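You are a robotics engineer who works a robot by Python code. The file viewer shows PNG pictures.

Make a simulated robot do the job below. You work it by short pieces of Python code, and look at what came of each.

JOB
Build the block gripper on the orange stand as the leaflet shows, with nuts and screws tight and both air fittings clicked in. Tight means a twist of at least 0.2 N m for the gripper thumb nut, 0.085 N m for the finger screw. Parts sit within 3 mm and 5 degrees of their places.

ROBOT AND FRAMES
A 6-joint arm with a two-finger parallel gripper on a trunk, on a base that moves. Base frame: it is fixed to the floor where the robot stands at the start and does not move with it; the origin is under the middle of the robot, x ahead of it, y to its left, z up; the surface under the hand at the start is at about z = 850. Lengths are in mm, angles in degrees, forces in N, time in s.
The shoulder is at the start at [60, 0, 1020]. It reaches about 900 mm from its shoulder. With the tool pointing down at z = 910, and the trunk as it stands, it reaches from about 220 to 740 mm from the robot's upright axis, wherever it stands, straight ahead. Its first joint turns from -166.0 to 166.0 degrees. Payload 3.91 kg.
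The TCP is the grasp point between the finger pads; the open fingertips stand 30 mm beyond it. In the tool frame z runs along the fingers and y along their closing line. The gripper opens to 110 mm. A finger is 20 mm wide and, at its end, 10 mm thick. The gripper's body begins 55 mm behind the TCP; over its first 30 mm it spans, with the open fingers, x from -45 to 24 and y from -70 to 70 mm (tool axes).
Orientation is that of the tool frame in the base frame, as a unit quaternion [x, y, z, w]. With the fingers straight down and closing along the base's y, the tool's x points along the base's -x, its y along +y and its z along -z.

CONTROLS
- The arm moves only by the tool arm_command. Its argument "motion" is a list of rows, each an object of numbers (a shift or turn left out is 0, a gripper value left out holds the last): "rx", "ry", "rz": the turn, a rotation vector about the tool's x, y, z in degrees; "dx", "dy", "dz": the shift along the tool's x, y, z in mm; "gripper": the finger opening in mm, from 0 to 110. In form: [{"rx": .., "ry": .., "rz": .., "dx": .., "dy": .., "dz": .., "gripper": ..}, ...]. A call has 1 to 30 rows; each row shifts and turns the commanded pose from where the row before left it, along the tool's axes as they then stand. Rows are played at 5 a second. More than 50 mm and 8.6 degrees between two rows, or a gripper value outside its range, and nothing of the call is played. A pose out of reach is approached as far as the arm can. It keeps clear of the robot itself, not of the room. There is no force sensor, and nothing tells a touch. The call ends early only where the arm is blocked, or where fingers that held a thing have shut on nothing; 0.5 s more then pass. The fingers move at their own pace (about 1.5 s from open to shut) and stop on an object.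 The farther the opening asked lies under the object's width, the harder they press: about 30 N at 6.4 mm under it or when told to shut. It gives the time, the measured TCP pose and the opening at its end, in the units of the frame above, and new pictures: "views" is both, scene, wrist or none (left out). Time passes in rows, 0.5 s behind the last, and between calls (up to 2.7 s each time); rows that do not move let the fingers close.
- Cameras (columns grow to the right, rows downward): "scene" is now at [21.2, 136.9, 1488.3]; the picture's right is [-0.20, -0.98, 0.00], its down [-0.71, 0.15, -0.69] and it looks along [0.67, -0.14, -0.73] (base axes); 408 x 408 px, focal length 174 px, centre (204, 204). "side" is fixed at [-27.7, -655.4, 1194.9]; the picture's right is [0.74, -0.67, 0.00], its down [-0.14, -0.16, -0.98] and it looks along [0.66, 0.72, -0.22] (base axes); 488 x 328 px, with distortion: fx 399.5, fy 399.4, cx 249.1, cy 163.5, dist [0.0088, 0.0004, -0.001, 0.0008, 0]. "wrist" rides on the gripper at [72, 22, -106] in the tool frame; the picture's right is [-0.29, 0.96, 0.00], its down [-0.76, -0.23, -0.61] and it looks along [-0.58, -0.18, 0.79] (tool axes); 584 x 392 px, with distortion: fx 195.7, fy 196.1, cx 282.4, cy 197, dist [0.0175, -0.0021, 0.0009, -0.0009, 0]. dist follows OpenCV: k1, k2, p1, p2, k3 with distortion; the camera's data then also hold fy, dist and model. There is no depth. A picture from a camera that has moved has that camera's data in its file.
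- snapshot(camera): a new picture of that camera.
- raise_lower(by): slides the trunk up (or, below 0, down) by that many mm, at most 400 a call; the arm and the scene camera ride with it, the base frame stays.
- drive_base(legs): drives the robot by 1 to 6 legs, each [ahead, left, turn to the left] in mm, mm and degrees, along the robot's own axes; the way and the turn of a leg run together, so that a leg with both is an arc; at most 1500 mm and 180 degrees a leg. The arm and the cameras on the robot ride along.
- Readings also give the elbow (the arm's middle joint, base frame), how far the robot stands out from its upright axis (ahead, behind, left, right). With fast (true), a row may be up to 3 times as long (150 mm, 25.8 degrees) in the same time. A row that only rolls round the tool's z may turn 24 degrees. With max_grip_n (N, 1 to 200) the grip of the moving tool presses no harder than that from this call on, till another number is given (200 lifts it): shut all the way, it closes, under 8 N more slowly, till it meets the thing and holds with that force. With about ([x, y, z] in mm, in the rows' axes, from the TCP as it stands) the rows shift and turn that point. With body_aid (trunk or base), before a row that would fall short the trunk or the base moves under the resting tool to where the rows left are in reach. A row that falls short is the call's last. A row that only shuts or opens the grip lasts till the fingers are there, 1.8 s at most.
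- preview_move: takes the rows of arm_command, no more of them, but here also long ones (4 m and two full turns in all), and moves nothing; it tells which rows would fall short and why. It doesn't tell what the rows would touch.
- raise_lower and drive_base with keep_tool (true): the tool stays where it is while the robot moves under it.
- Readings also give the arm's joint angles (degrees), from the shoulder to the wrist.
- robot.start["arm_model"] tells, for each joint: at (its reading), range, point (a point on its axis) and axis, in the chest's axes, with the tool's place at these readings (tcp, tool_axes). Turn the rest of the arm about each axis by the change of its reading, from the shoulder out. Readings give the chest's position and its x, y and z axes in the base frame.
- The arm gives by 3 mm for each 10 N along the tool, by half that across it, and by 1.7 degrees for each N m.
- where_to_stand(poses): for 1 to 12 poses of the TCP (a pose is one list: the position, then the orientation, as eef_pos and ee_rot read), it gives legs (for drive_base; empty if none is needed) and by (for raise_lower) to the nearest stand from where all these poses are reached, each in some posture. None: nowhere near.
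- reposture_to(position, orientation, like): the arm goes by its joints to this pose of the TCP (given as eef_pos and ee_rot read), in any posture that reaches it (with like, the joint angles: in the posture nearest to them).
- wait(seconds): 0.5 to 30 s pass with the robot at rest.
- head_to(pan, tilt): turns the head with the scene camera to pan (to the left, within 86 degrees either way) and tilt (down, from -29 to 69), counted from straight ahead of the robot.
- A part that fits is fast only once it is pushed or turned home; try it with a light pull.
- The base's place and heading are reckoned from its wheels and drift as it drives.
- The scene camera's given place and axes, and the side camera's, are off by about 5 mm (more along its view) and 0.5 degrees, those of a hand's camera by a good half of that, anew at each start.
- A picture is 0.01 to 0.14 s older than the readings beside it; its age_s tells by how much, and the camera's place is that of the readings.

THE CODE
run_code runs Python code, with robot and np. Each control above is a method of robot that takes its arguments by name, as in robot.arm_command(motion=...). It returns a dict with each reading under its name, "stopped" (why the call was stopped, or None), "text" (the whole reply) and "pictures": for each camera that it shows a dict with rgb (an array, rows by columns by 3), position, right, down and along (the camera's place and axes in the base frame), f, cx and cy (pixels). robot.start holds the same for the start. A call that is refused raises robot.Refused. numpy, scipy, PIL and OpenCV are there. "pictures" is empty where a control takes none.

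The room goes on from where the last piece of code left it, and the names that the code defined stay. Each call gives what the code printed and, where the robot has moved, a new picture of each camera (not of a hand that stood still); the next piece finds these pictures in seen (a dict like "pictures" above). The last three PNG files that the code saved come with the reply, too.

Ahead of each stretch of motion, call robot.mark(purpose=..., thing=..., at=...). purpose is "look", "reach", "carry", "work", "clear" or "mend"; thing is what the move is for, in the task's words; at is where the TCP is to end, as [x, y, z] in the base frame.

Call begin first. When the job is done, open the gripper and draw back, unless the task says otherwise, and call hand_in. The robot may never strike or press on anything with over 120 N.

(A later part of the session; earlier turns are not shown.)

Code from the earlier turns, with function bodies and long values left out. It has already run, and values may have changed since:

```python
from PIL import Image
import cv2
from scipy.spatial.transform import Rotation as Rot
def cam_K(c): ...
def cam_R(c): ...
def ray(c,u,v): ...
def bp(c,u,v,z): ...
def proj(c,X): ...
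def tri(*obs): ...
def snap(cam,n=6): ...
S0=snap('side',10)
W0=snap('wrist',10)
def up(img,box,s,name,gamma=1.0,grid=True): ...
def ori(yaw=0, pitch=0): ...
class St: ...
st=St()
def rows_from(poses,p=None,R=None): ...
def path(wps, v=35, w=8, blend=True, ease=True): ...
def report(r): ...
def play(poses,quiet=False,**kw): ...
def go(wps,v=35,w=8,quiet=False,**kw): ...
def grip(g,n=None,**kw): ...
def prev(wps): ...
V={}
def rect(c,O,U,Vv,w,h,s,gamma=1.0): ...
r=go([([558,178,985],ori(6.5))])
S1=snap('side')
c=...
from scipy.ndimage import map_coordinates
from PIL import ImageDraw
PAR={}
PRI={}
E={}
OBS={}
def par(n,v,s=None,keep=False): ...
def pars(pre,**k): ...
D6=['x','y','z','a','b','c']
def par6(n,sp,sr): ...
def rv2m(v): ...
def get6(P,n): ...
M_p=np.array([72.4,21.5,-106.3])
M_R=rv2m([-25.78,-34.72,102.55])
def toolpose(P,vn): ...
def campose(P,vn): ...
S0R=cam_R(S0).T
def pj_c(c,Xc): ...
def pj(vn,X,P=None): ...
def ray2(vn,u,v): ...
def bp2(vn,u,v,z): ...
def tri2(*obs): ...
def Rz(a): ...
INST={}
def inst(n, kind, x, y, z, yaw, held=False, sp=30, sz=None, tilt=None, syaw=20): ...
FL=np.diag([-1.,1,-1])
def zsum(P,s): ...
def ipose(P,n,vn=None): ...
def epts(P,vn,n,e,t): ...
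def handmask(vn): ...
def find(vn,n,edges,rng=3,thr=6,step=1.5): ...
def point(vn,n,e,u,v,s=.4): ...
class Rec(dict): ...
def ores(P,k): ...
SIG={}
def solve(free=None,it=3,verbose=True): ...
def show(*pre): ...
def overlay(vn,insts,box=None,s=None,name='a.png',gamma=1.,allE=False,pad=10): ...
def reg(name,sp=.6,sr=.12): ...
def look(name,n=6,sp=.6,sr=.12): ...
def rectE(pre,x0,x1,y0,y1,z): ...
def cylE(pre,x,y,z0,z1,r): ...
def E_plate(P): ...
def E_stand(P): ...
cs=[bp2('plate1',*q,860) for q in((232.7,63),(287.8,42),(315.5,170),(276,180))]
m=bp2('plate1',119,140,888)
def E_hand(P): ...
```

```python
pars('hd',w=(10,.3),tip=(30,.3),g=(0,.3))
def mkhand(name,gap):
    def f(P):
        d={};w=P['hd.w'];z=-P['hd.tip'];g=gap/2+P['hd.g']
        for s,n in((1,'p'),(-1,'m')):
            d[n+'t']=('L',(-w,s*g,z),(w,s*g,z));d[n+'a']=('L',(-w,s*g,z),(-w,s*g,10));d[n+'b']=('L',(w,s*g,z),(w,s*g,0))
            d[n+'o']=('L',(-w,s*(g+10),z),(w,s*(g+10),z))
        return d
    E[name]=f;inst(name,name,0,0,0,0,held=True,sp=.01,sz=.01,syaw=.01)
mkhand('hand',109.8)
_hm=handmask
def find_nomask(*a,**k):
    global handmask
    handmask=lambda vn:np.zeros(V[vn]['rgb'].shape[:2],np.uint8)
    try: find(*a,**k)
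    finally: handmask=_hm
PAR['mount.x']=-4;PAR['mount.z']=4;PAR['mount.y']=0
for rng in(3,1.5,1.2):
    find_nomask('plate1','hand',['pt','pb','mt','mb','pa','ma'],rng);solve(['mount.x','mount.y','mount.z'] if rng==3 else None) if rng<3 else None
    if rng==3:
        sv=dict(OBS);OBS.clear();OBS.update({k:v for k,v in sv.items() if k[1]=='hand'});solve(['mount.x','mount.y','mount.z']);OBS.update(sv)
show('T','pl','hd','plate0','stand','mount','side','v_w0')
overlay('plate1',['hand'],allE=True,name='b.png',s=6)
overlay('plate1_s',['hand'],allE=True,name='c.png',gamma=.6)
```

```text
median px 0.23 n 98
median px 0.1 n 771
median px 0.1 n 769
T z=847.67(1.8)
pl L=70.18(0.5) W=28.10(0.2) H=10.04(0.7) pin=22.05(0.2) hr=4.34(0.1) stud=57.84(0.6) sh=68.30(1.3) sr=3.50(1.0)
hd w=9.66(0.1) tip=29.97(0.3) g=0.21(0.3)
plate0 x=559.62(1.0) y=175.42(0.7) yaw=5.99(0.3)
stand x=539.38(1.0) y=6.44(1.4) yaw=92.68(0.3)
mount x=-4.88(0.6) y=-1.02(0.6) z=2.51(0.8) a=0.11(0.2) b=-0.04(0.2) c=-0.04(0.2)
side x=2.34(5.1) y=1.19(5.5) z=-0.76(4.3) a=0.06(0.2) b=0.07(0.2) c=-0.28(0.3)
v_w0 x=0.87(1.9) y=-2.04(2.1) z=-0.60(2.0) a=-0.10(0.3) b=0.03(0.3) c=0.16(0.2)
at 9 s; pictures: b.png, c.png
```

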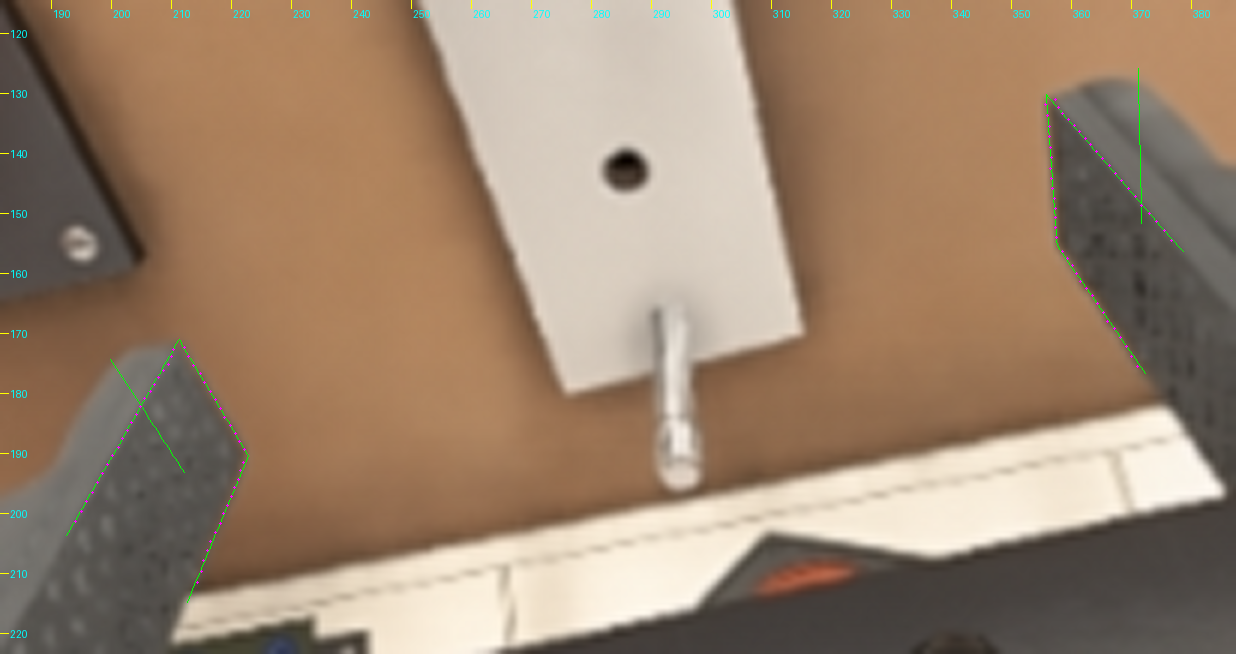

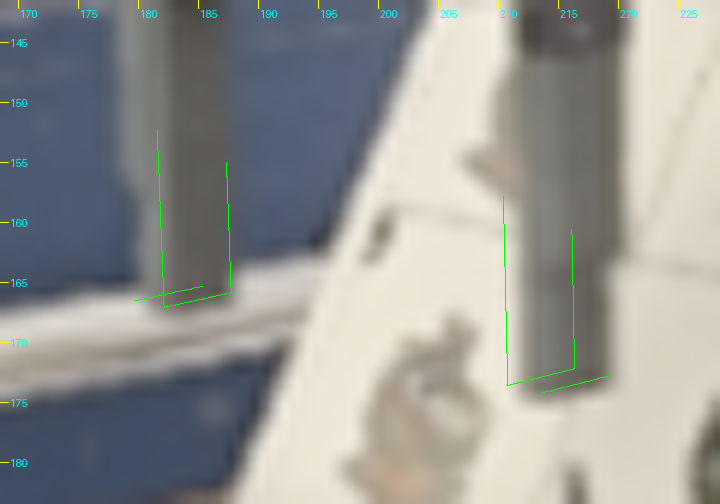

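```python
go([([559.5,175.4,900],ori(6),74)])
c=look('plate2');mkhand('hand74',c['gap'])
for rng in(2.5,1.2):
    find('plate2','plate0',['txp','txm','typ','tym','hp','hm'],rng)
    find('plate2','stand',['top','typ','bxp',('tym',.6,.95)],rng)
    find_nomask('plate2','hand74',['pt','pb','mt','mb'],rng)
    solve()
show('T','pl','hd','plate0','stand','mount','side','v_plate1','v_plate2')
overlay('plate2',['hand74','plate0','stand'],name='b.png',s=4)
overlay('plate2_s',['hand74','plate0'],allE=True,name='c.png',gamma=.6)
def cmpv():
    for k,c in V.items():
        if 'cp' in c and not c.get('side') and 'v_'+k+'.x' in PAR:
            Rc=cam_R(c).T@M_R.T
            print(k,'eef-cmd',c['tp']-c['cp'],'cam-cmd',c['position']-Rc@M_p-c['cp'],'rot',Rot.from_matrix(Rc@c['cR'].T).as_rotvec(degrees=True),'fit',np.array([PAR['v_'+k+'.'+a] for a in D6]))
cmpv()
```

```text
t 10.1 pos [556.9, 175.8, 899.0] err [-2.6  0.4 -1. ] rot err [ 0.23 -0.1  -0.04] gap 73.7 J [-33.6, 33.9, 0.0, 94.7, 0.3, 51.3, 27.6]  
median px 0.15 n 1027
median px 0.16 n 1060
T z=850.08(1.3)
pl L=69.71(0.4) W=27.57(0.2) H=11.43(0.6) pin=21.73(0.2) hr=4.23(0.1) stud=57.51(0.5) sh=69.37(1.3) sr=3.50(1.0)
hd w=9.65(0.1) tip=29.97(0.3) g=0.32(0.2)
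plate0 x=559.13(0.7) y=176.57(0.5) yaw=5.85(0.2)
stand x=539.51(0.7) y=9.22(1.1) yaw=92.67(0.2)
mount x=-4.58(0.4) y=-0.63(0.5) z=2.52(0.6) a=0.20(0.1) b=-0.17(0.2) c=0.04(0.1)
side x=2.75(4.9) y=5.15(5.0) z=-1.18(4.1) a=0.25(0.2) b=0.05(0.2) c=-0.35(0.3)
v_plate1 x=-0.10(0.5) y=0.84(0.4) z=0.63(0.5) a=0.09(0.1) b=-0.04(0.1) c=0.11(0.1)
v_plate2 x=0.04(0.5) y=-0.87(0.4) z=-0.58(0.5) a=-0.11(0.1) b=0.05(0.1) c=-0.12(0.1)
w0 eef-cmd [0. 0. 0.] cam-cmd [-0.39  0.28 -0.27] rot [-0.01 -0.1   0.07] fit [ 1.32 -0.04 -1.95  0.02 -0.08  0.24]
plate1 eef-cmd [-0.5  3.   0.6] cam-cmd [-1.08  1.31  0.8 ] rot [ 0.03  0.23 -0.14] fit [-0.1   0.84  0.63  0.09 -0.04  0.11]
plate2 eef-cmd [-2.6  0.4 -1. ] cam-cmd [-3.09  0.95  0.36] rot [ 0.25  0.06 -0.08] fit [ 0.04 -0.87 -0.58 -0.11  0.05 -0.12]
at 10 s; pictures: scene, wrist, side, b.png, c.png
```

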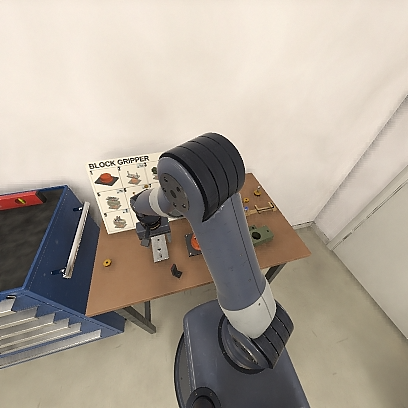

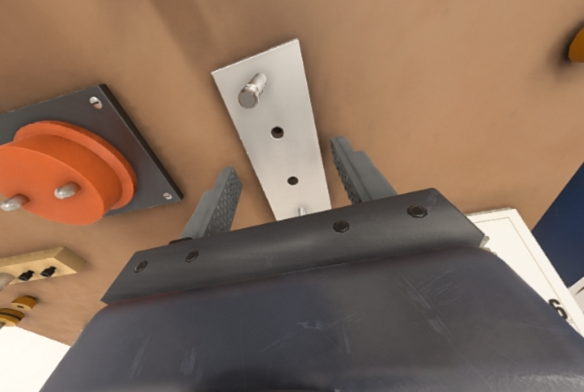

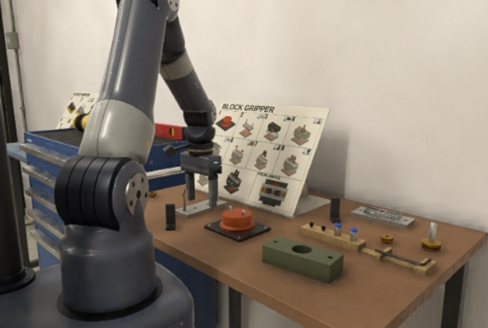

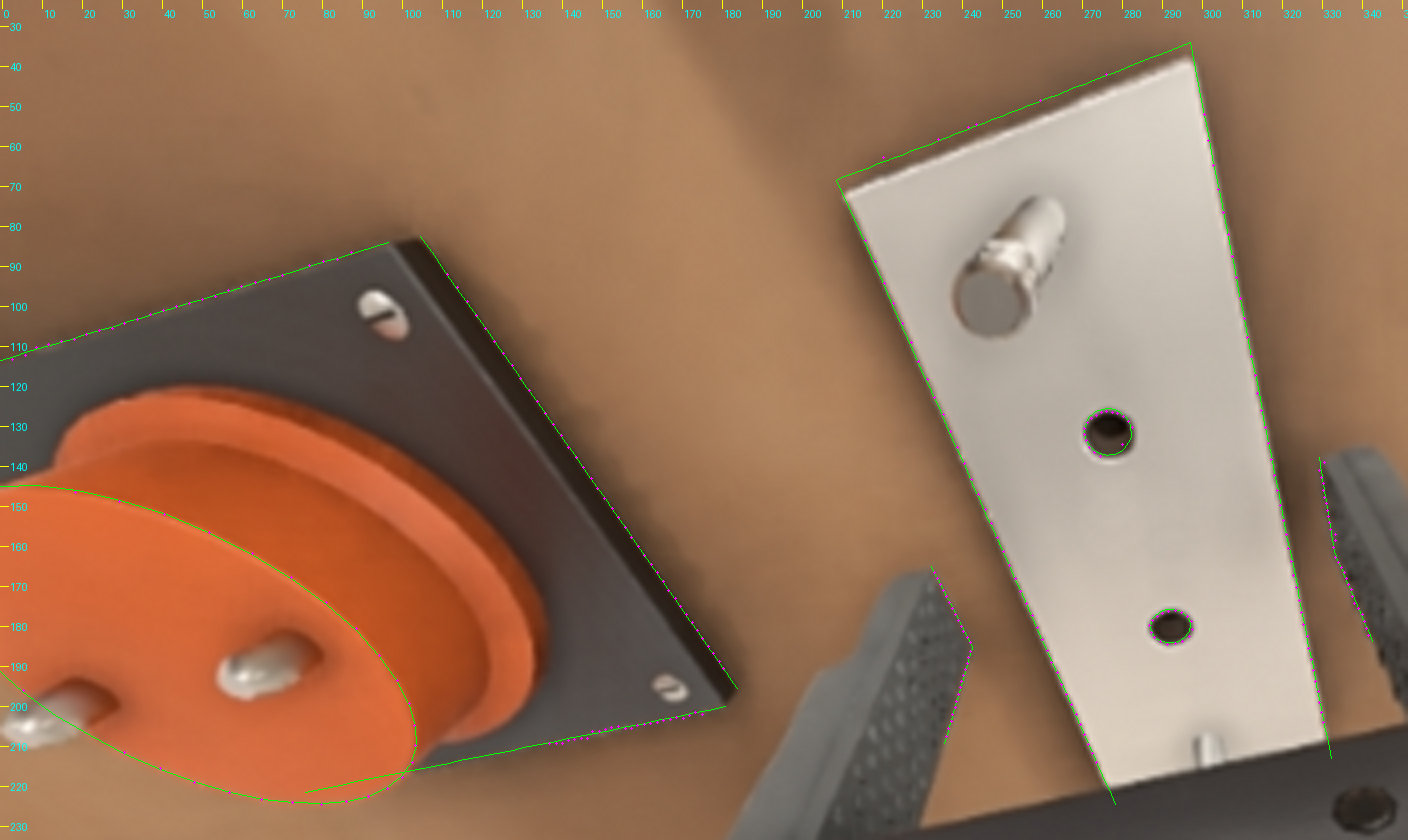

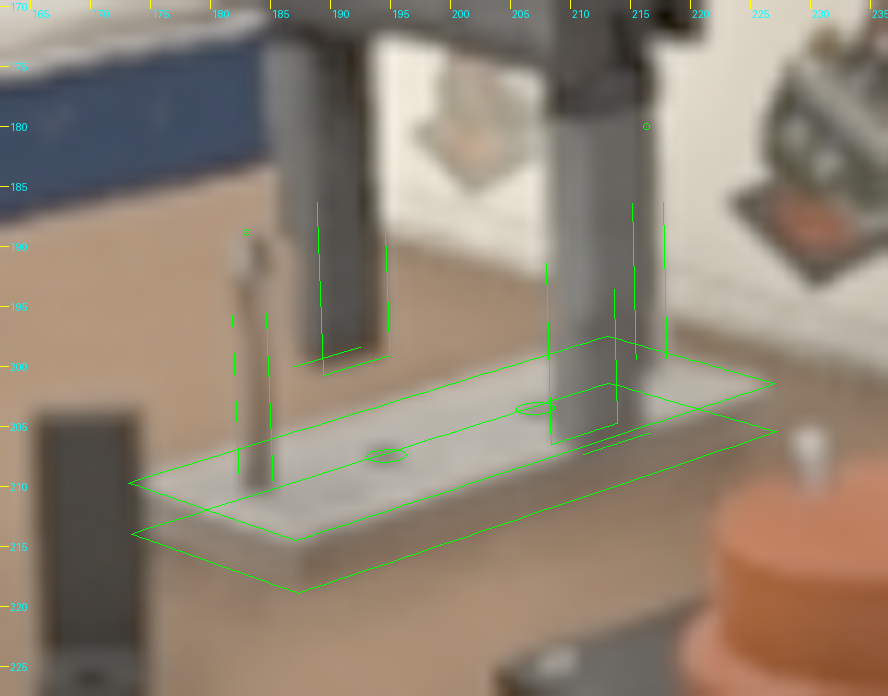

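```python
def reg(name,sp=.6,sr=.12):
    c=V[name];Rc=cam_R(c).T@M_R.T
    c.setdefault('cmdp',c.get('cp',st.p.copy()));c.setdefault('cmdR',c.get('cR',st.R.as_matrix()))
    c['cp']=c['position']-Rc@M_p;c['cR']=Rc
    for a in D6: PAR.pop('v_'+name+'.'+a,None)
    par6('v_'+name,sp,sr)
    if name+'_s' in V: V[name+'_s'].update(cp=c['cp'],cR=c['cR'])
reg('plate1',1,.15);reg('plate2',1,.15)
def cmpv(ks=None):
    for k in ks or V:
        c=V[k]
        if 'cmdp' in c:
            print(k,'eef-cmd',c['tp']-c['cmdp'],'cam-cmd',c['cp']-c['cmdp'],'rot',Rot.from_matrix(c['cR']@c['cmdR'].T).as_rotvec(degrees=True),'fit',np.array([PAR['v_'+k+'.'+a] for a in D6]))
def drop(vn=None,n=None,e=None):
    for k in list(OBS):
        if (vn is None or k[0]==vn) and (n is None or k[1]==n) and (e is None or k[2]==e): del OBS[k]
drop('plate2');solve()
for rng in(4,2,1.2):
    find('plate2','plate0',['txm','typ','tym','hp','hm'],rng)
    find('plate2','stand',['top','bxp',('tym',.6,.95)],rng)
    find_nomask('plate2','hand74',['pt','pb','mt','mb'],1.2)
    solve()
show('T','pl','hd','plate0','stand','mount','side');cmpv()
overlay('plate2',['hand74','plate0','stand'],name='b.png',s=4,allE=True)
```

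```text
median px 0.1 n 769
median px 0.12 n 1080
median px 0.11 n 1080
median px 0.1 n 1079
T z=848.64(1.5)
pl L=70.17(0.5) W=28.12(0.2) H=10.15(0.6) pin=22.10(0.2) hr=4.41(0.1) stud=57.63(0.6) sh=68.44(1.3) sr=3.50(1.0)
hd w=9.64(0.1) tip=29.97(0.3) g=0.34(0.2)
plate0 x=558.03(0.9) y=177.62(0.7) yaw=5.87(0.2)
stand x=537.46(1.0) y=8.58(1.3) yaw=92.65(0.2)
mount x=-4.82(0.4) y=-0.78(0.5) z=2.28(0.7) a=0.15(0.1) b=-0.03(0.2) c=-0.00(0.1)
side x=0.73(5.0) y=3.24(5.3) z=-0.83(4.1) a=0.13(0.2) b=0.07(0.2) c=-0.28(0.3)
plate1 eef-cmd [-0.5  3.   0.6] cam-cmd [-1.08  1.31  0.8 ] rot [ 0.03  0.23 -0.14] fit [ 0.03  0.74  0.21  0.05 -0.01  0.03]
plate2 eef-cmd [-2.6  0.4 -1. ] cam-cmd [-3.09  0.95  0.36] rot [ 0.25  0.06 -0.08] fit [-0.01 -0.79 -0.16 -0.06  0.04 -0.02]
at 10 s; pictures: b.png
```

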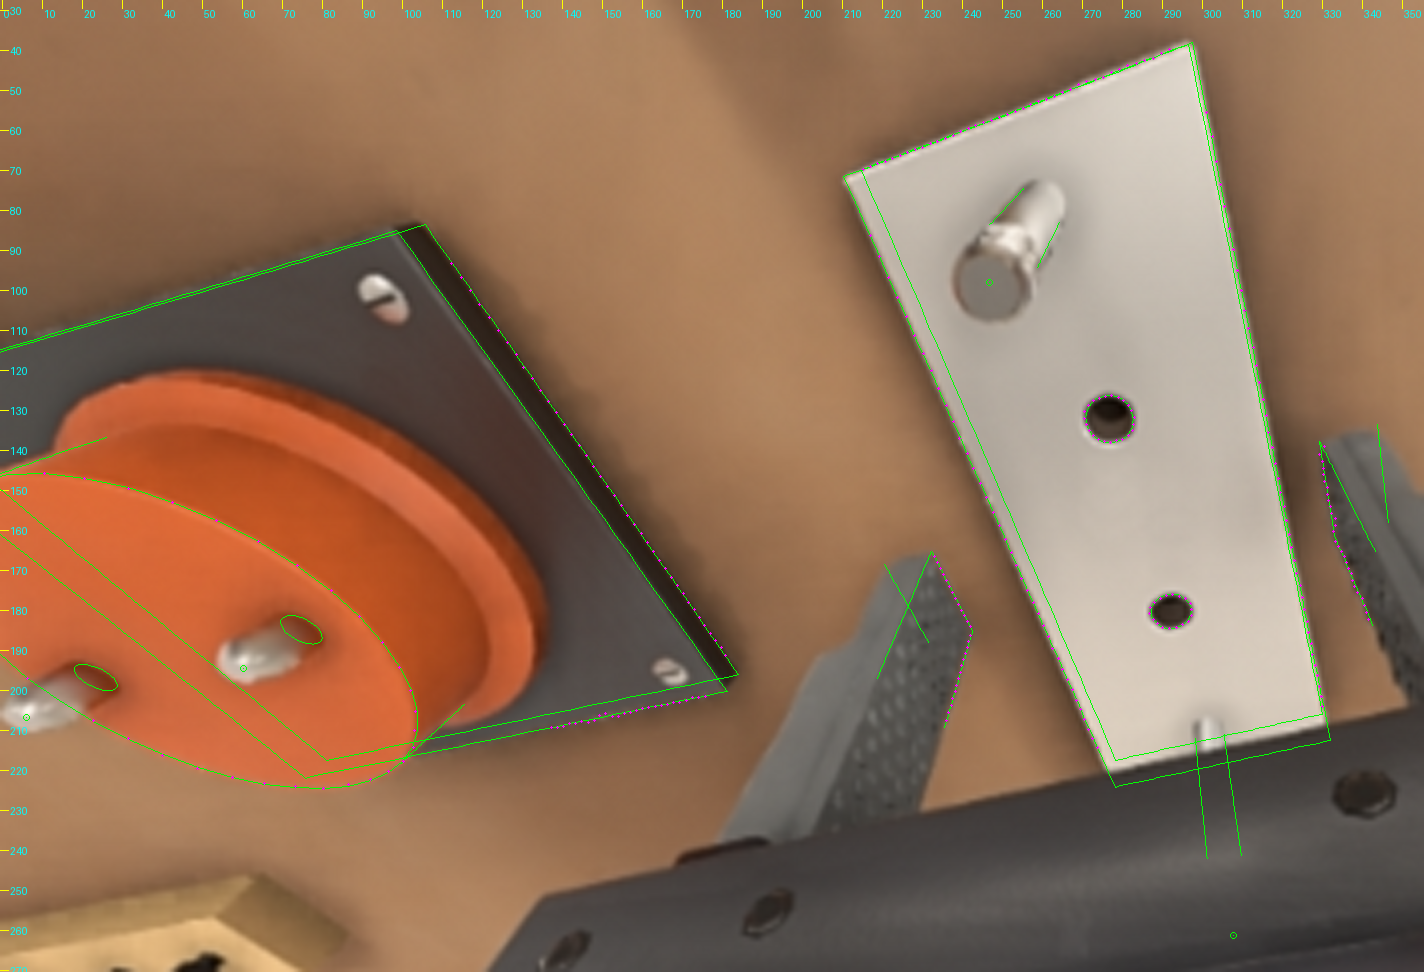

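```python
def actual(vn):
    p,R=toolpose(PAR,vn);return p,R
def offs(vn): return actual(vn)[0]-V[vn]['cmdp']
def xy(n): return np.array([PAR[n+'.x'],PAR[n+'.y']])
o=offs('plate2')
go([(np.r_[xy('plate0'),880.3]-o,ori(5.9),66)],v=20)
grip(45)
look('plate3')
robot.mark(purpose='carry',thing='base plate onto the orange stand',at=[537.5,8.6,919])
p=st.p.copy()
go([(p+[0,0,45],ori(6)),([548,140,965],ori(30)),([539,20,960],ori(88)),([539,8.6,942],ori(92.6))],v=30,w=8)
look('plate4')
cmpv()
inst('plateH','plate',0,0,-31.7,0,held=True,sp=3,sz=2,tilt=1.5,syaw=1)
overlay('plate3',['plateH','stand'],name='a.png',s=3,allE=True)
overlay('plate4',['plateH','stand'],name='b.png',s=5,allE=True)
overlay('plate4_s',['plateH','stand'],name='c.png',allE=True)
```

```text
t 10.9 pos [558.5, 177.0, 880.8] err [-2.64 -0.47  0.69] rot err [0.11 0.01 0.06] gap 65.6 J [-33.8, 36.3, 0.0, 95.1, 0.2, 48.5, 27.9]  
t 11.7 pos [558.7, 176.9, 880.8] err [-2.44 -0.57  0.69] rot err [-0.01  0.11  0.17] gap 55.5 J [-33.8, 36.4, 0.0, 95.0, 0.1, 48.6, 27.9]  
t 13.7 pos [544.6, 98.6, 964.4] err [ 5.6 90.  22.4] rot err [  0.24   0.42 -42.55] gap 44.8 J [-24.9, 21.1, 0.0, 100.3, 0.5, 58.7, -25.3] STOP stopped in row 8: the held thing left the tool; the commanded pose is now the measured one
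time_s: 13.7
eef_pos: [544.6, 98.6, 964.4]
ee_rot: [-0.423, 0.906, 0.004, -0.001]
finger_gap: 44.8
joint angles: [-24.9, 21.1, 0.0, 100.3, 0.5, 58.7, -25.3]
elbow: [300.2, -16.9, 1368.7]
joints allow a turn about the tool's z of: [190.0, -140.0]
trunk travel left (down, up): [-460.0, 130.0]
robot x, y, heading: [147.9, -63.5, 0.0]
stands out: [458.0, 296.0, 296.0, 296.0]
chest position: [147.2, -59.2, 1019.3]
chest axes: [[1.0, 0.0017, -0.0004], [-0.0017, 1.0, -0.0008], [0.0004, 0.0008, 1.0]]
head pan, tilt: [-11.7, 46.5]
stopped in row 8: the held thing left the tool; the commanded pose is now the measured one
Traceback (most recent call last):
  File "code14", line 12, in <module>
    go([(p+[0,0,45],ori(6)),([548,140,965],ori(30)),([539,20,960],ori(88)),([539,8.6,942],ori(92.6))],v=30,w=8)
    ~~^^^^^^^^^^^^^^^^^^^^^^^^^^^^^^^^^^^^^^^^^^^^^^^^^^^^^^^^^^^^^^^^^^^^^^^^^^^^^^^^^^^^^^^^^^^^^^^^^^^^^^^^^
  File "code5", line 52, in go
    def go(wps,v=35,w=8,quiet=False,**kw): return play(path(wps,v,w),quiet,**kw)
                                                  ~~~~^^^^^^^^^^^^^^^^^^^^^^^^^^
  File "code5", line 49, in play
    report(r); print(r['text']); st.p=np.array(r['eef_pos'],float); st.R=Rot.from_quat(r['ee_rot']); raise RuntimeError('stopped')
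                                                                                                     ^^^^^^^^^^^^^^^^^^^^^^^^^^^^^
RuntimeError: stopped
at 14 s; pictures: scene, wrist, side
```

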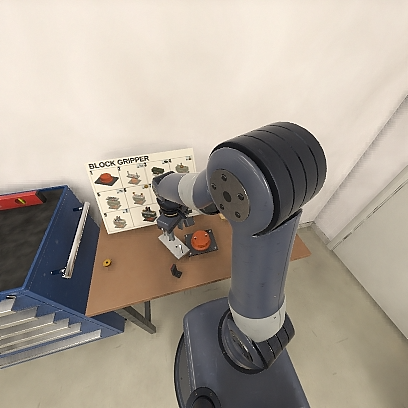

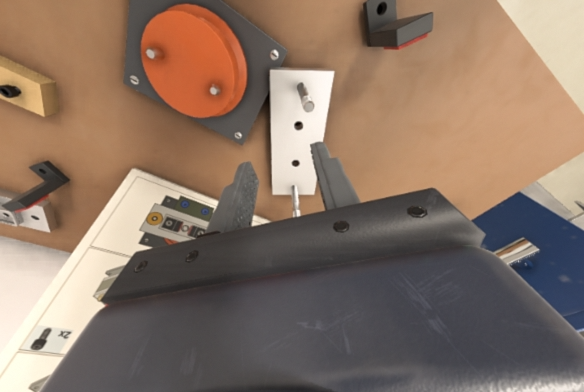

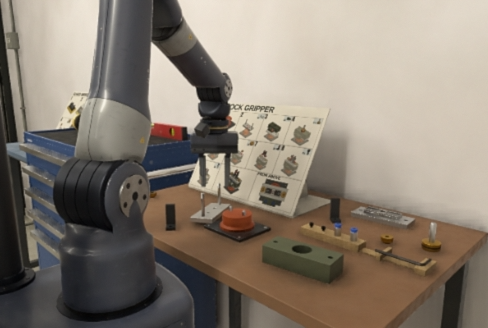

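```python
look('plate4')
inst('plateH','plate',0,0,-31.7,0,held=True,sp=3,sz=2,tilt=1.5,syaw=1);mkhand('hand55',55.5)
overlay('plate3',['plateH','hand55'],name='a.png',s=5,allE=True)
overlay('plate3_s',['plateH','hand55'],name='b.png',s=14,allE=True,gamma=.7)
a=up(V['plate4']['rgb'],(200,20,400,240),4,None);b=up(V['plate4_s']['rgb'],(175,170,255,245),10,None)
def mont(ims,name,horiz=True):
    W=sum(i.width for i in ims) if horiz else max(i.width for i in ims);H=max(i.height for i in ims) if horiz else sum(i.height for i in ims)
    m=Image.new('RGB',(W,H));o=0
    for i in ims:
        m.paste(i,(o,0) if horiz else (0,o));o+=i.width if horiz else i.height
    if name: m.save(name)
    return m
mont([a,b],'c.png')
cmpv()
```

```text
plate1 eef-cmd [-0.5  3.   0.6] cam-cmd [-1.08  1.31  0.8 ] rot [ 0.03  0.23 -0.14] fit [ 0.03  0.74  0.21  0.05 -0.01  0.03]
plate2 eef-cmd [-2.6  0.4 -1. ] cam-cmd [-3.09  0.95  0.36] rot [ 0.25  0.06 -0.08] fit [-0.01 -0.79 -0.16 -0.06  0.04 -0.02]
plate3 eef-cmd [-2.44 -0.57  0.69] cam-cmd [-3.83 -1.25  0.48] rot [-0.01  0.17 -0.02] fit [0. 0. 0. 0. 0. 0.]
plate4 eef-cmd [0. 0. 0.] cam-cmd [-0.16 -0.29  0.01] rot [-0.09 -0.02 -0.11] fit [0. 0. 0. 0. 0. 0.]
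at 14 s; pictures: a.png, b.png, c.png
```

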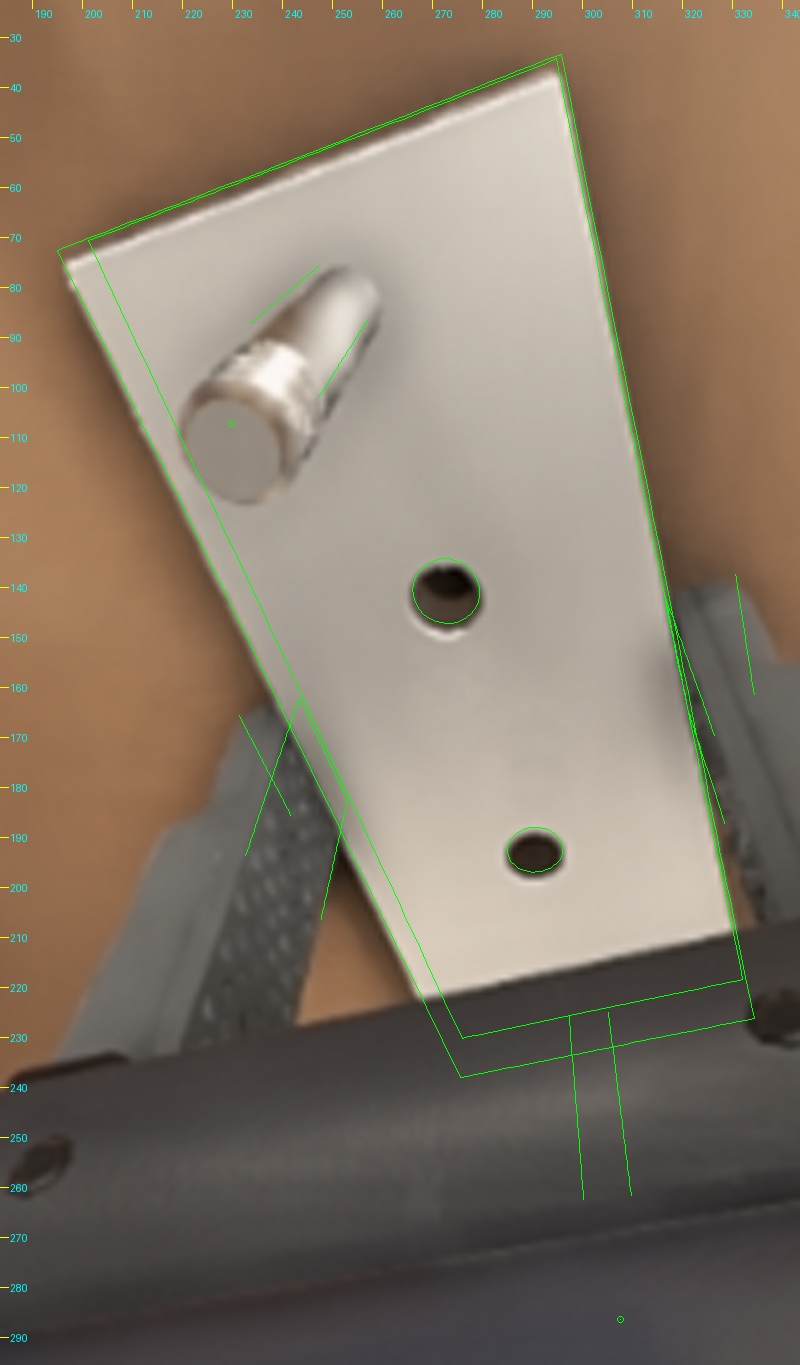

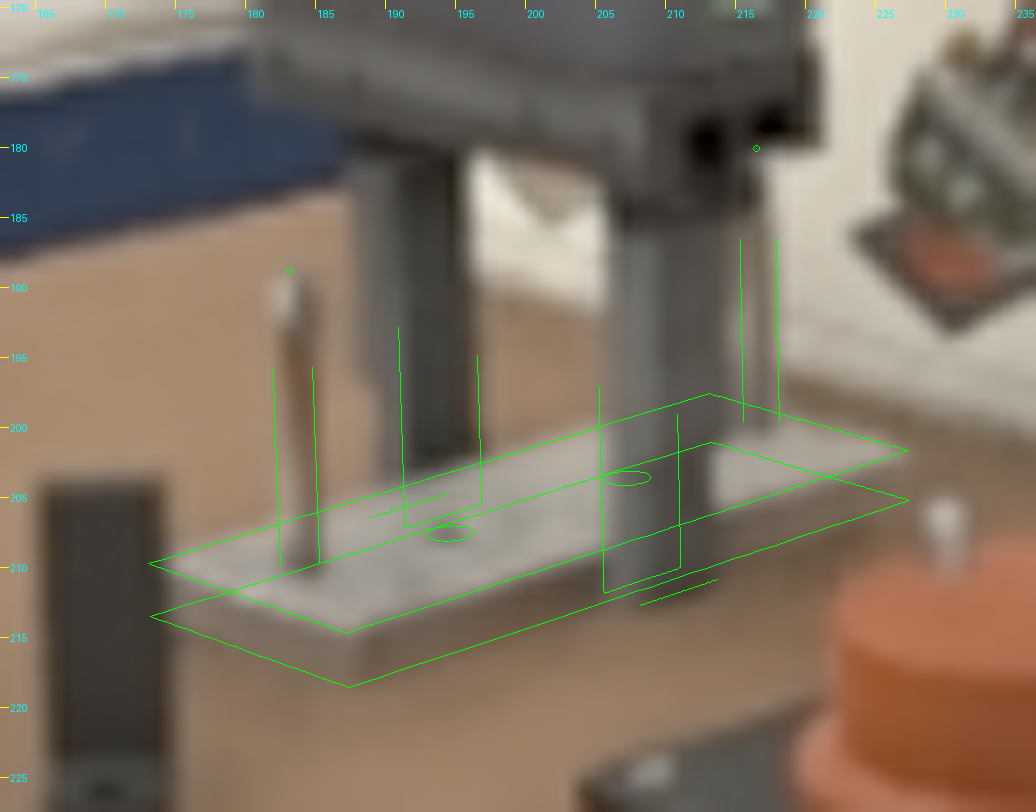

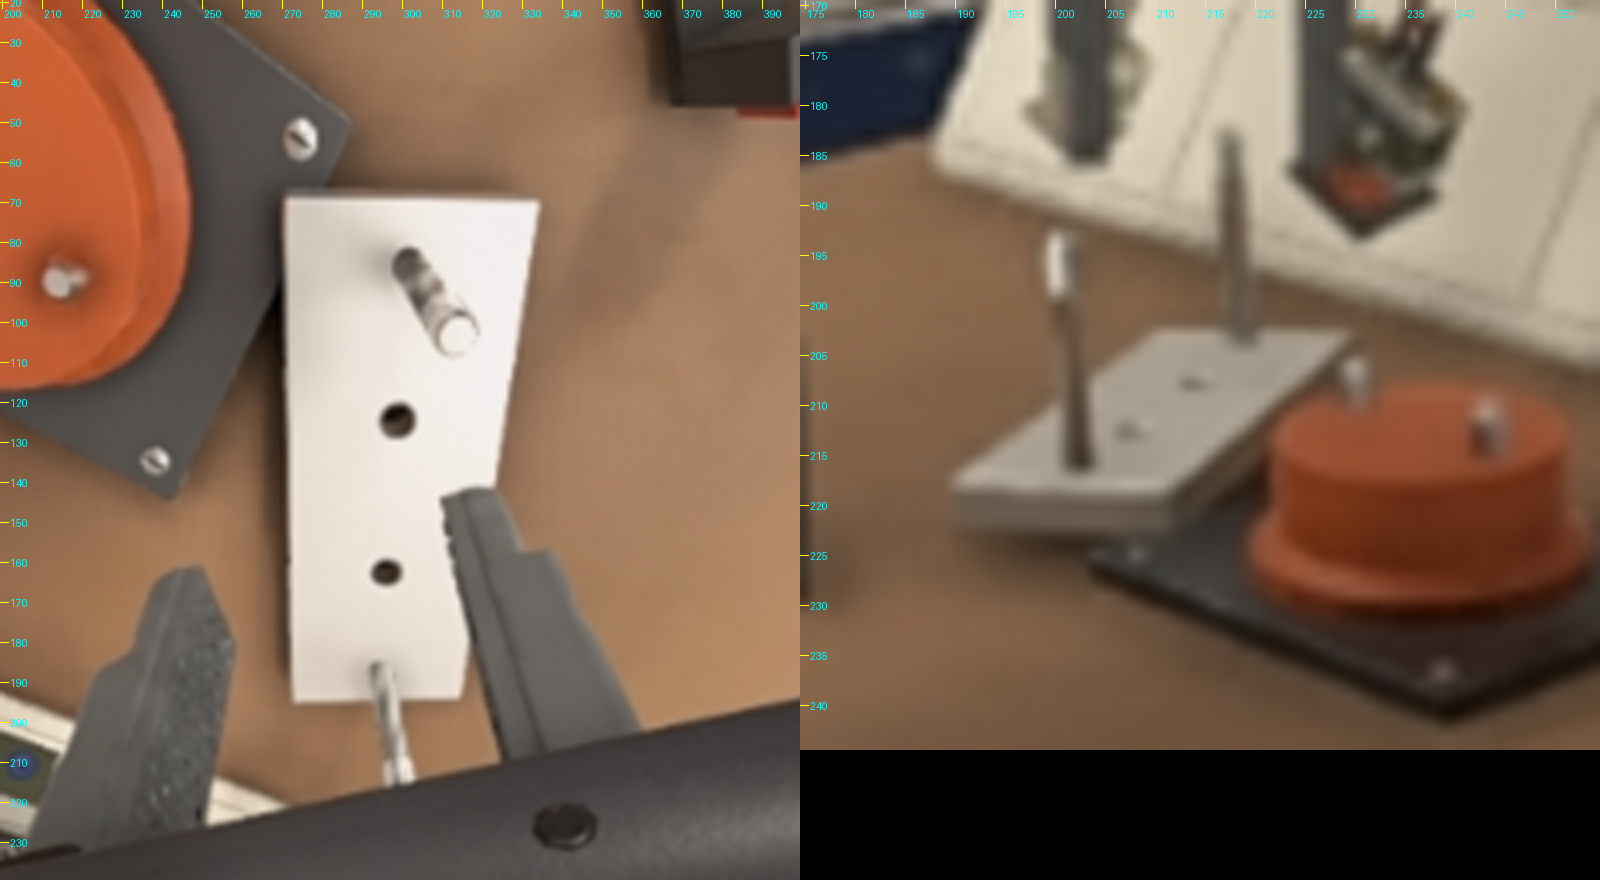

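```python
cs=[bp2('plate4',*q,z) for q,z in(((270.7,68.5),866),((334.3,69.7),862),((314.7,193.3),858.6),((272.8,194.8),861))];print(cs)
m=np.mean(cs,0);d=cs[2]+cs[3]-cs[0]-cs[1];yw=np.degrees(np.arctan2(d[1],d[0]));print(m,yw)
inst('plate1','plate',m[0],m[1],851.5,yw,sz=3,tilt=6)
for rng in(3,2,1.2):
    find('plate4','plate1',['txp','txm','typ','tym','hp','hm'],rng)
    find('plate4_s','plate1',['txp','txm','typ','tym'],min(rng,1.5))
    point('plate4','plate1','stm',313.7,103.2,.5);point('plate4_s','plate1','stm',200.3,192.4,.5);point('plate4_s','plate1','stp',217.3,182.4,.5)
    find('plate4','stand',['top','tym','typ','txm'],rng)
    find('plate3','plateH',['txm','typ','tym','hp','hm'],rng+1.5*(rng==3));point('plate3','plateH','stm',230.6,113,.6)
    point('plate2','plate0','stm',247.8,99.5,.5)
    solve()
show('T','pl','hd','plate1','plateH','stand','mount','side');cmpv()
overlay('plate4',['plate1','stand'],name='a.png',s=5,allE=True)
overlay('plate4_s',['plate1','stand'],name='b.png',allE=True)
p,R=ipose(PAR,'plate1');ps,Rs=ipose(PAR,'stand')
for X in([70,28,0],[70,-28,0],[-70,28,0],[-70,-28,0],[-10,-44,0],[10,-44,0],[-10,44,0],[10,44,0]):
    w=p+R@np.array(X);print(X,w,Rs.T@(w-ps))
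```

```text
[array([503.39,  60.13, 866.  ]), array([473.82, 107.77, 862.  ]), array([591.04, 180.65, 858.6 ]), array([621.91, 134.21, 861.  ])]
[547.54 120.69 861.9 ] 31.94117328541028
median px 0.11 n 1542
median px 0.11 n 1543
median px 0.1 n 1541
T z=848.21(1.1)
pl L=70.22(0.4) W=28.18(0.2) H=9.91(0.6) pin=22.17(0.1) hr=4.45(0.1) stud=57.22(0.4) sh=68.38(0.9) sr=3.50(1.0)
hd w=9.65(0.1) tip=29.97(0.3) g=0.36(0.2)
plate1 x=548.29(0.6) y=120.41(0.6) yaw=32.02(0.2) z=852.21(1.1) ta=-4.03(0.3) tb=-0.26(0.2)
plateH x=1.26(0.4) y=-0.40(0.2) yaw=-0.01(0.2) z=-31.73(0.8) ta=0.17(0.3) tb=-0.08(0.2)
stand x=537.46(0.6) y=8.62(0.7) yaw=92.79(0.2)
mount x=-4.71(0.4) y=-0.83(0.4) z=2.28(0.6) a=0.13(0.1) b=-0.07(0.1) c=-0.01(0.1)
side x=2.14(4.5) y=4.41(4.2) z=-2.10(3.6) a=0.12(0.2) b=0.06(0.2) c=-0.26(0.2)
plate1 eef-cmd [-0.5  3.   0.6] cam-cmd [-1.08  1.31  0.8 ] rot [ 0.03  0.23 -0.14] fit [ 0.01  0.84 -0.18  0.05  0.03 -0.  ]
plate2 eef-cmd [-2.6  0.4 -1. ] cam-cmd [-3.09  0.95  0.36] rot [ 0.25  0.06 -0.08] fit [-0.09 -0.71 -0.6  -0.04  0.04  0.01]
plate3 eef-cmd [-2.44 -0.57  0.69] cam-cmd [-3.83 -1.25  0.48] rot [-0.01  0.17 -0.02] fit [ 0. -0.  0.  0. -0. -0.]
plate4 eef-cmd [0. 0. 0.] cam-cmd [-0.16 -0.29  0.01] rot [-0.09 -0.02 -0.11] fit [ 0.03 -0.07  0.29  0.03 -0.03 -0.  ]
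[70, 28, 0] [592.81 181.12 848.14] [169.6  -63.69  -0.07]
[70, -28, 0] [622.49 133.76 851.61] [120.85 -91.03   3.39]
[-70, 28, 0] [474.09 107.06 852.82] [101.41  58.49   4.6 ]
[-70, -28, 0] [503.77  59.7  856.28] [52.66 31.15  8.07]
[-10, -44, 0] [563.13  77.91 855.27] [ 67.96 -29.02   7.06]
[10, -44, 0] [580.09  88.49 854.6 ] [ 77.7  -46.48   6.39]
[-10, 44, 0] [516.49 152.33 849.82] [144.57  13.94   1.61]
[10, 44, 0] [533.45 162.91 849.15] [154.31  -3.51   0.94]
at 14 s; pictures: a.png, b.png
```

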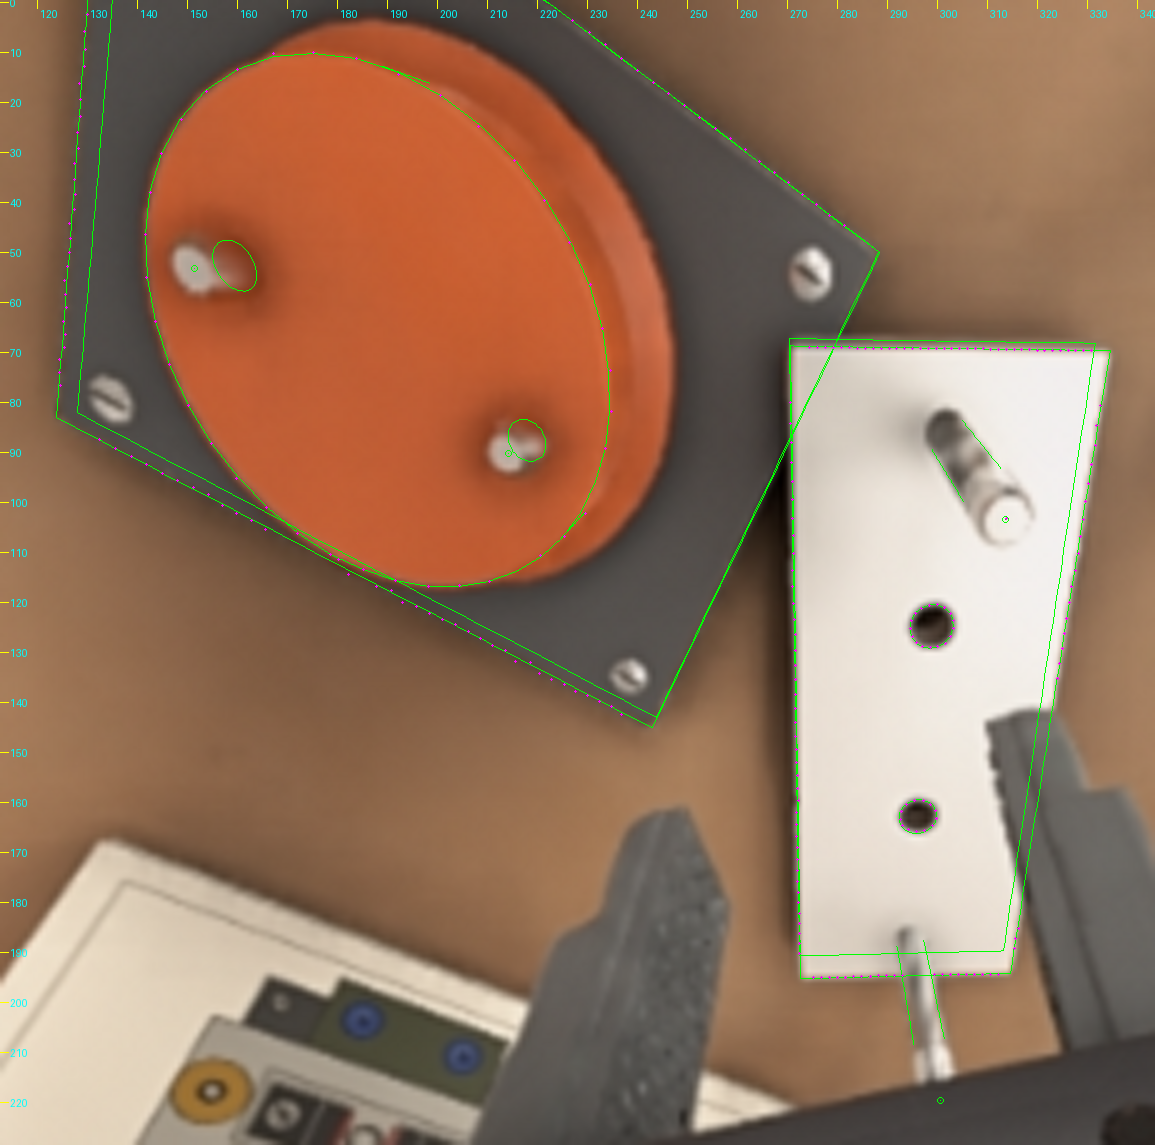

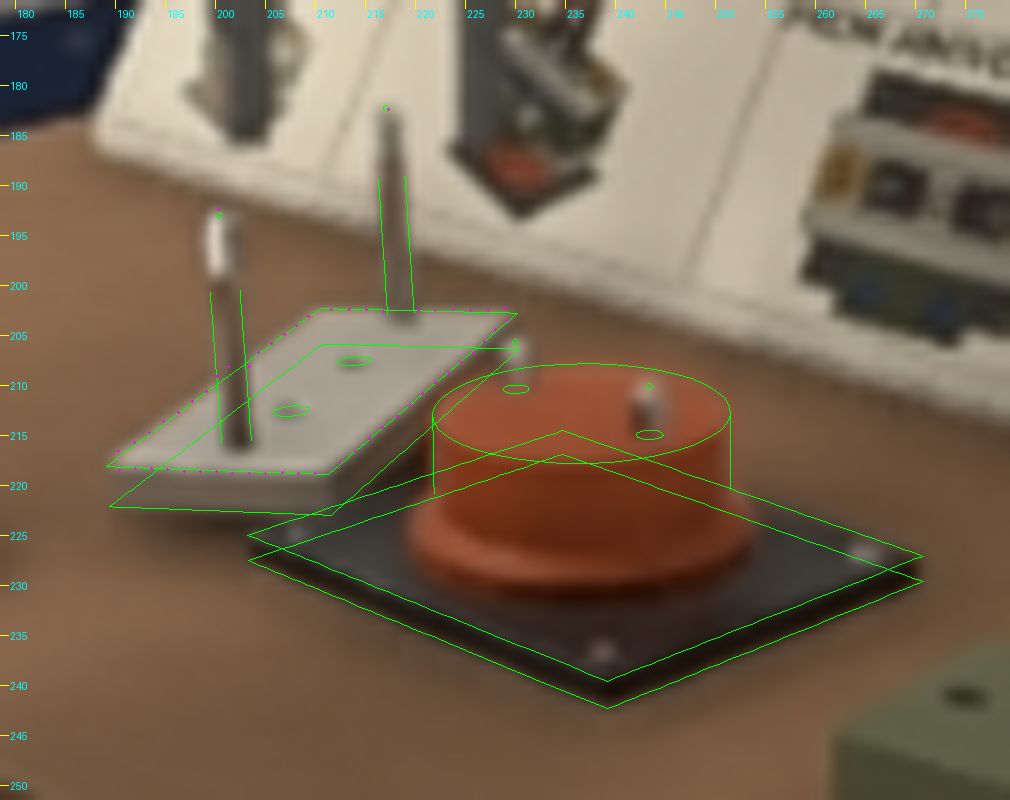

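```python
p,R=ipose(PAR,'plate1');Rt=Rot.from_matrix(R@FL);tg=p+R@[0,0,30.2]
robot.mark(purpose='mend',thing='fallen base plate',at=[float(a) for a in tg])
go([(tg+R@[0,0,60],Rt,70),(tg+R@[0,0,16],Rt,68)],v=30)
look('plate5')
for rng in(4,2,1.2):
    find('plate5','plate1',['txm','typ','tym','hp','hm'],rng);find('plate5','stand',['top','tym','typ'],rng);solve()
cmpv(['plate5']);overlay('plate5',['plate1','stand'],name='a.png',s=4,allE=True)
print(actual('plate5')[0],tg+R@[0,0,16])
```

```text
t 15.8 pos [547.6, 125.4, 898.1] err [-0.49  1.75 -0.2 ] rot err [-0.08  0.03 -0.19] gap 67.3 J [-30.3, 30.8, 0.0, 100.5, -4.7, 50.5, 1.5]  
median px 0.12 n 1789
median px 0.12 n 1784
median px 0.11 n 1783
plate5 eef-cmd [-0.49  1.75 -0.2 ] cam-cmd [-1.15  1.28  0.  ] rot [ 0.09 -0.08 -0.07] fit [-0.4  -0.02 -0.23 -0.03  0.03 -0.03]
[546.54 124.92 898.07] [548.09 123.65 898.3 ]
at 16 s; pictures: scene, wrist, side, a.png
```

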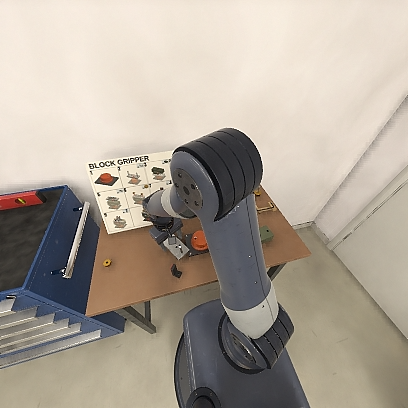

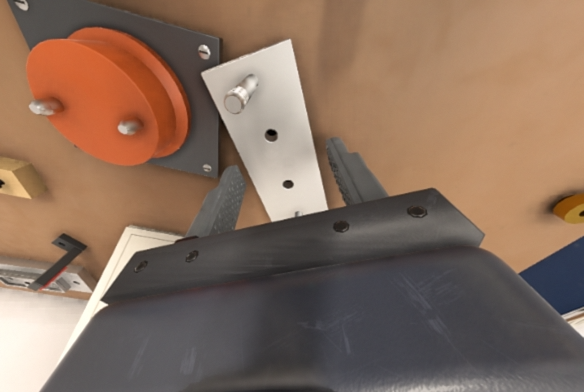

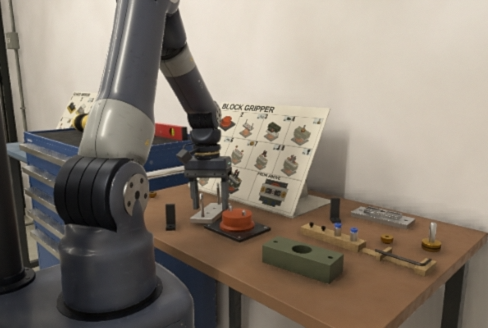

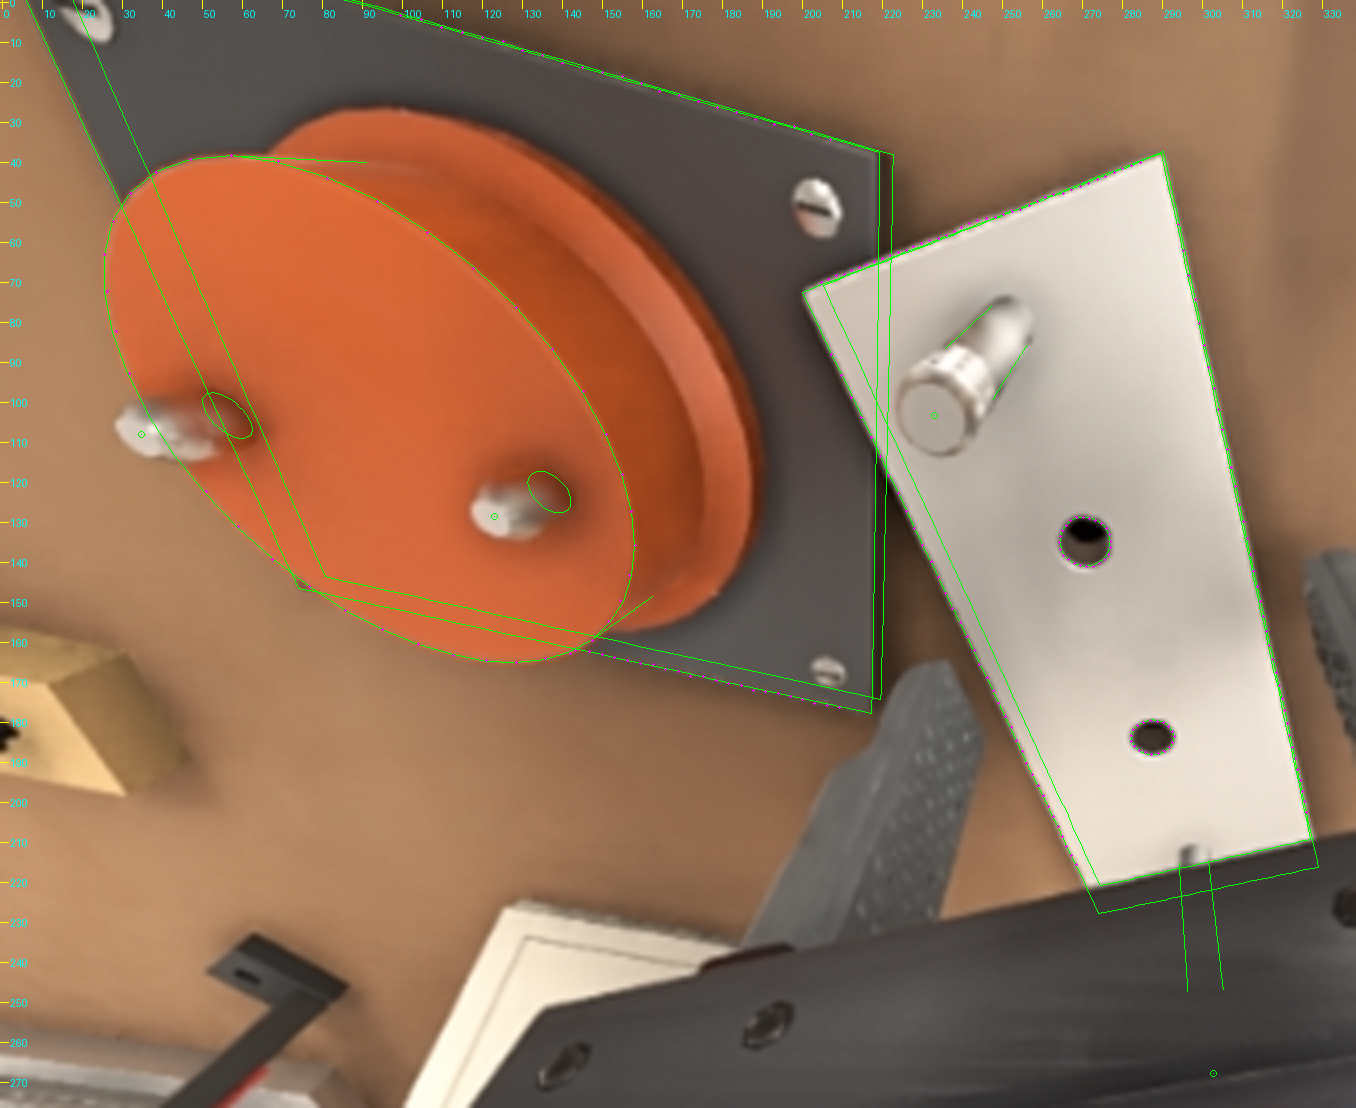

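```python
p,R=ipose(PAR,'plate1');Rt=Rot.from_matrix(R@FL);tg=p+R@[0,0,30.0];o=offs('plate5')
go([(tg-o,Rt)],v=15)
grip(0)
look('plate6')
go([(st.p+[0,0,12],Rt)],v=8)
look('plate7')
for k in('6','7'):
    n='plateH'+k;inst(n,'plate',0,0,-30,0,held=True,sp=3,sz=4,tilt=3,syaw=1)
    for rng in(5,2,1.2):
        find('plate'+k,n,['txm','typ','tym','hp','hm'],rng);find('plate'+k,'stand',['top','tym','typ'],min(rng,3));solve([n,'v_plate'+k])
    show(n)
cmpv(['plate6','plate7'])
mont([overlay('plate'+k,['plateH'+k],box=(180,20,360,240),name=None,s=4,allE=True) for k in '67'],'a.png')
mont([overlay('plate'+k+'_s',['plateH'+k],box=(180,170,250,240),name=None,s=10,allE=True) for k in '67'],'b.png')
```

```text
t 16.6 pos [550.2, 124.3, 885.7] err [0.43 3.33 2.68] rot err [-0.02 -0.05 -0.2 ] gap 67.3 J [-29.9, 32.8, 0.0, 100.8, -4.8, 48.2, 1.3]  
t 17.6 pos [550.1, 124.1, 885.2] err [0.33 3.13 2.18] rot err [-0.02 -0.05 -0.2 ] gap 55.4 J [-29.9, 32.9, 0.0, 100.8, -4.9, 48.2, 1.3]  
t 18.4 pos [550.2, 122.0, 893.4] err [ 0.43  1.03 -1.62] rot err [-0.02 -0.05 -0.2 ] gap 55.4 J [-29.9, 31.5, 0.0, 100.5, -4.8, 49.9, 1.1]  
median px 0.21 n 203
median px 0.19 n 204
median px 0.19 n 202
plateH6 x=-1.62(0.1) y=-0.38(0.1) yaw=-0.01(0.1) z=-30.01(0.2) ta=0.14(0.9) tb=0.47(0.4)
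median px 0.24 n 213
median px 0.19 n 212
median px 0.2 n 211
plateH7 x=-1.60(0.1) y=-0.42(0.1) yaw=-0.02(0.1) z=-30.07(0.2) ta=-0.04(1.0) tb=0.43(0.4)
plate6 eef-cmd [0.33 3.13 2.18] cam-cmd [-0.04  1.45  0.84] rot [-0.03 -0.16 -0.06] fit [-0.44  0.43 -1.1   0.05  0.04 -0.01]
plate7 eef-cmd [ 0.43  1.03 -1.62] cam-cmd [-1.08  1.89  0.33] rot [-0.04 -0.08 -0.16] fit [ 0.24 -0.24 -1.18  0.06  0.03  0.04]
at 18 s; pictures: scene, wrist, side, a.png, b.png
```

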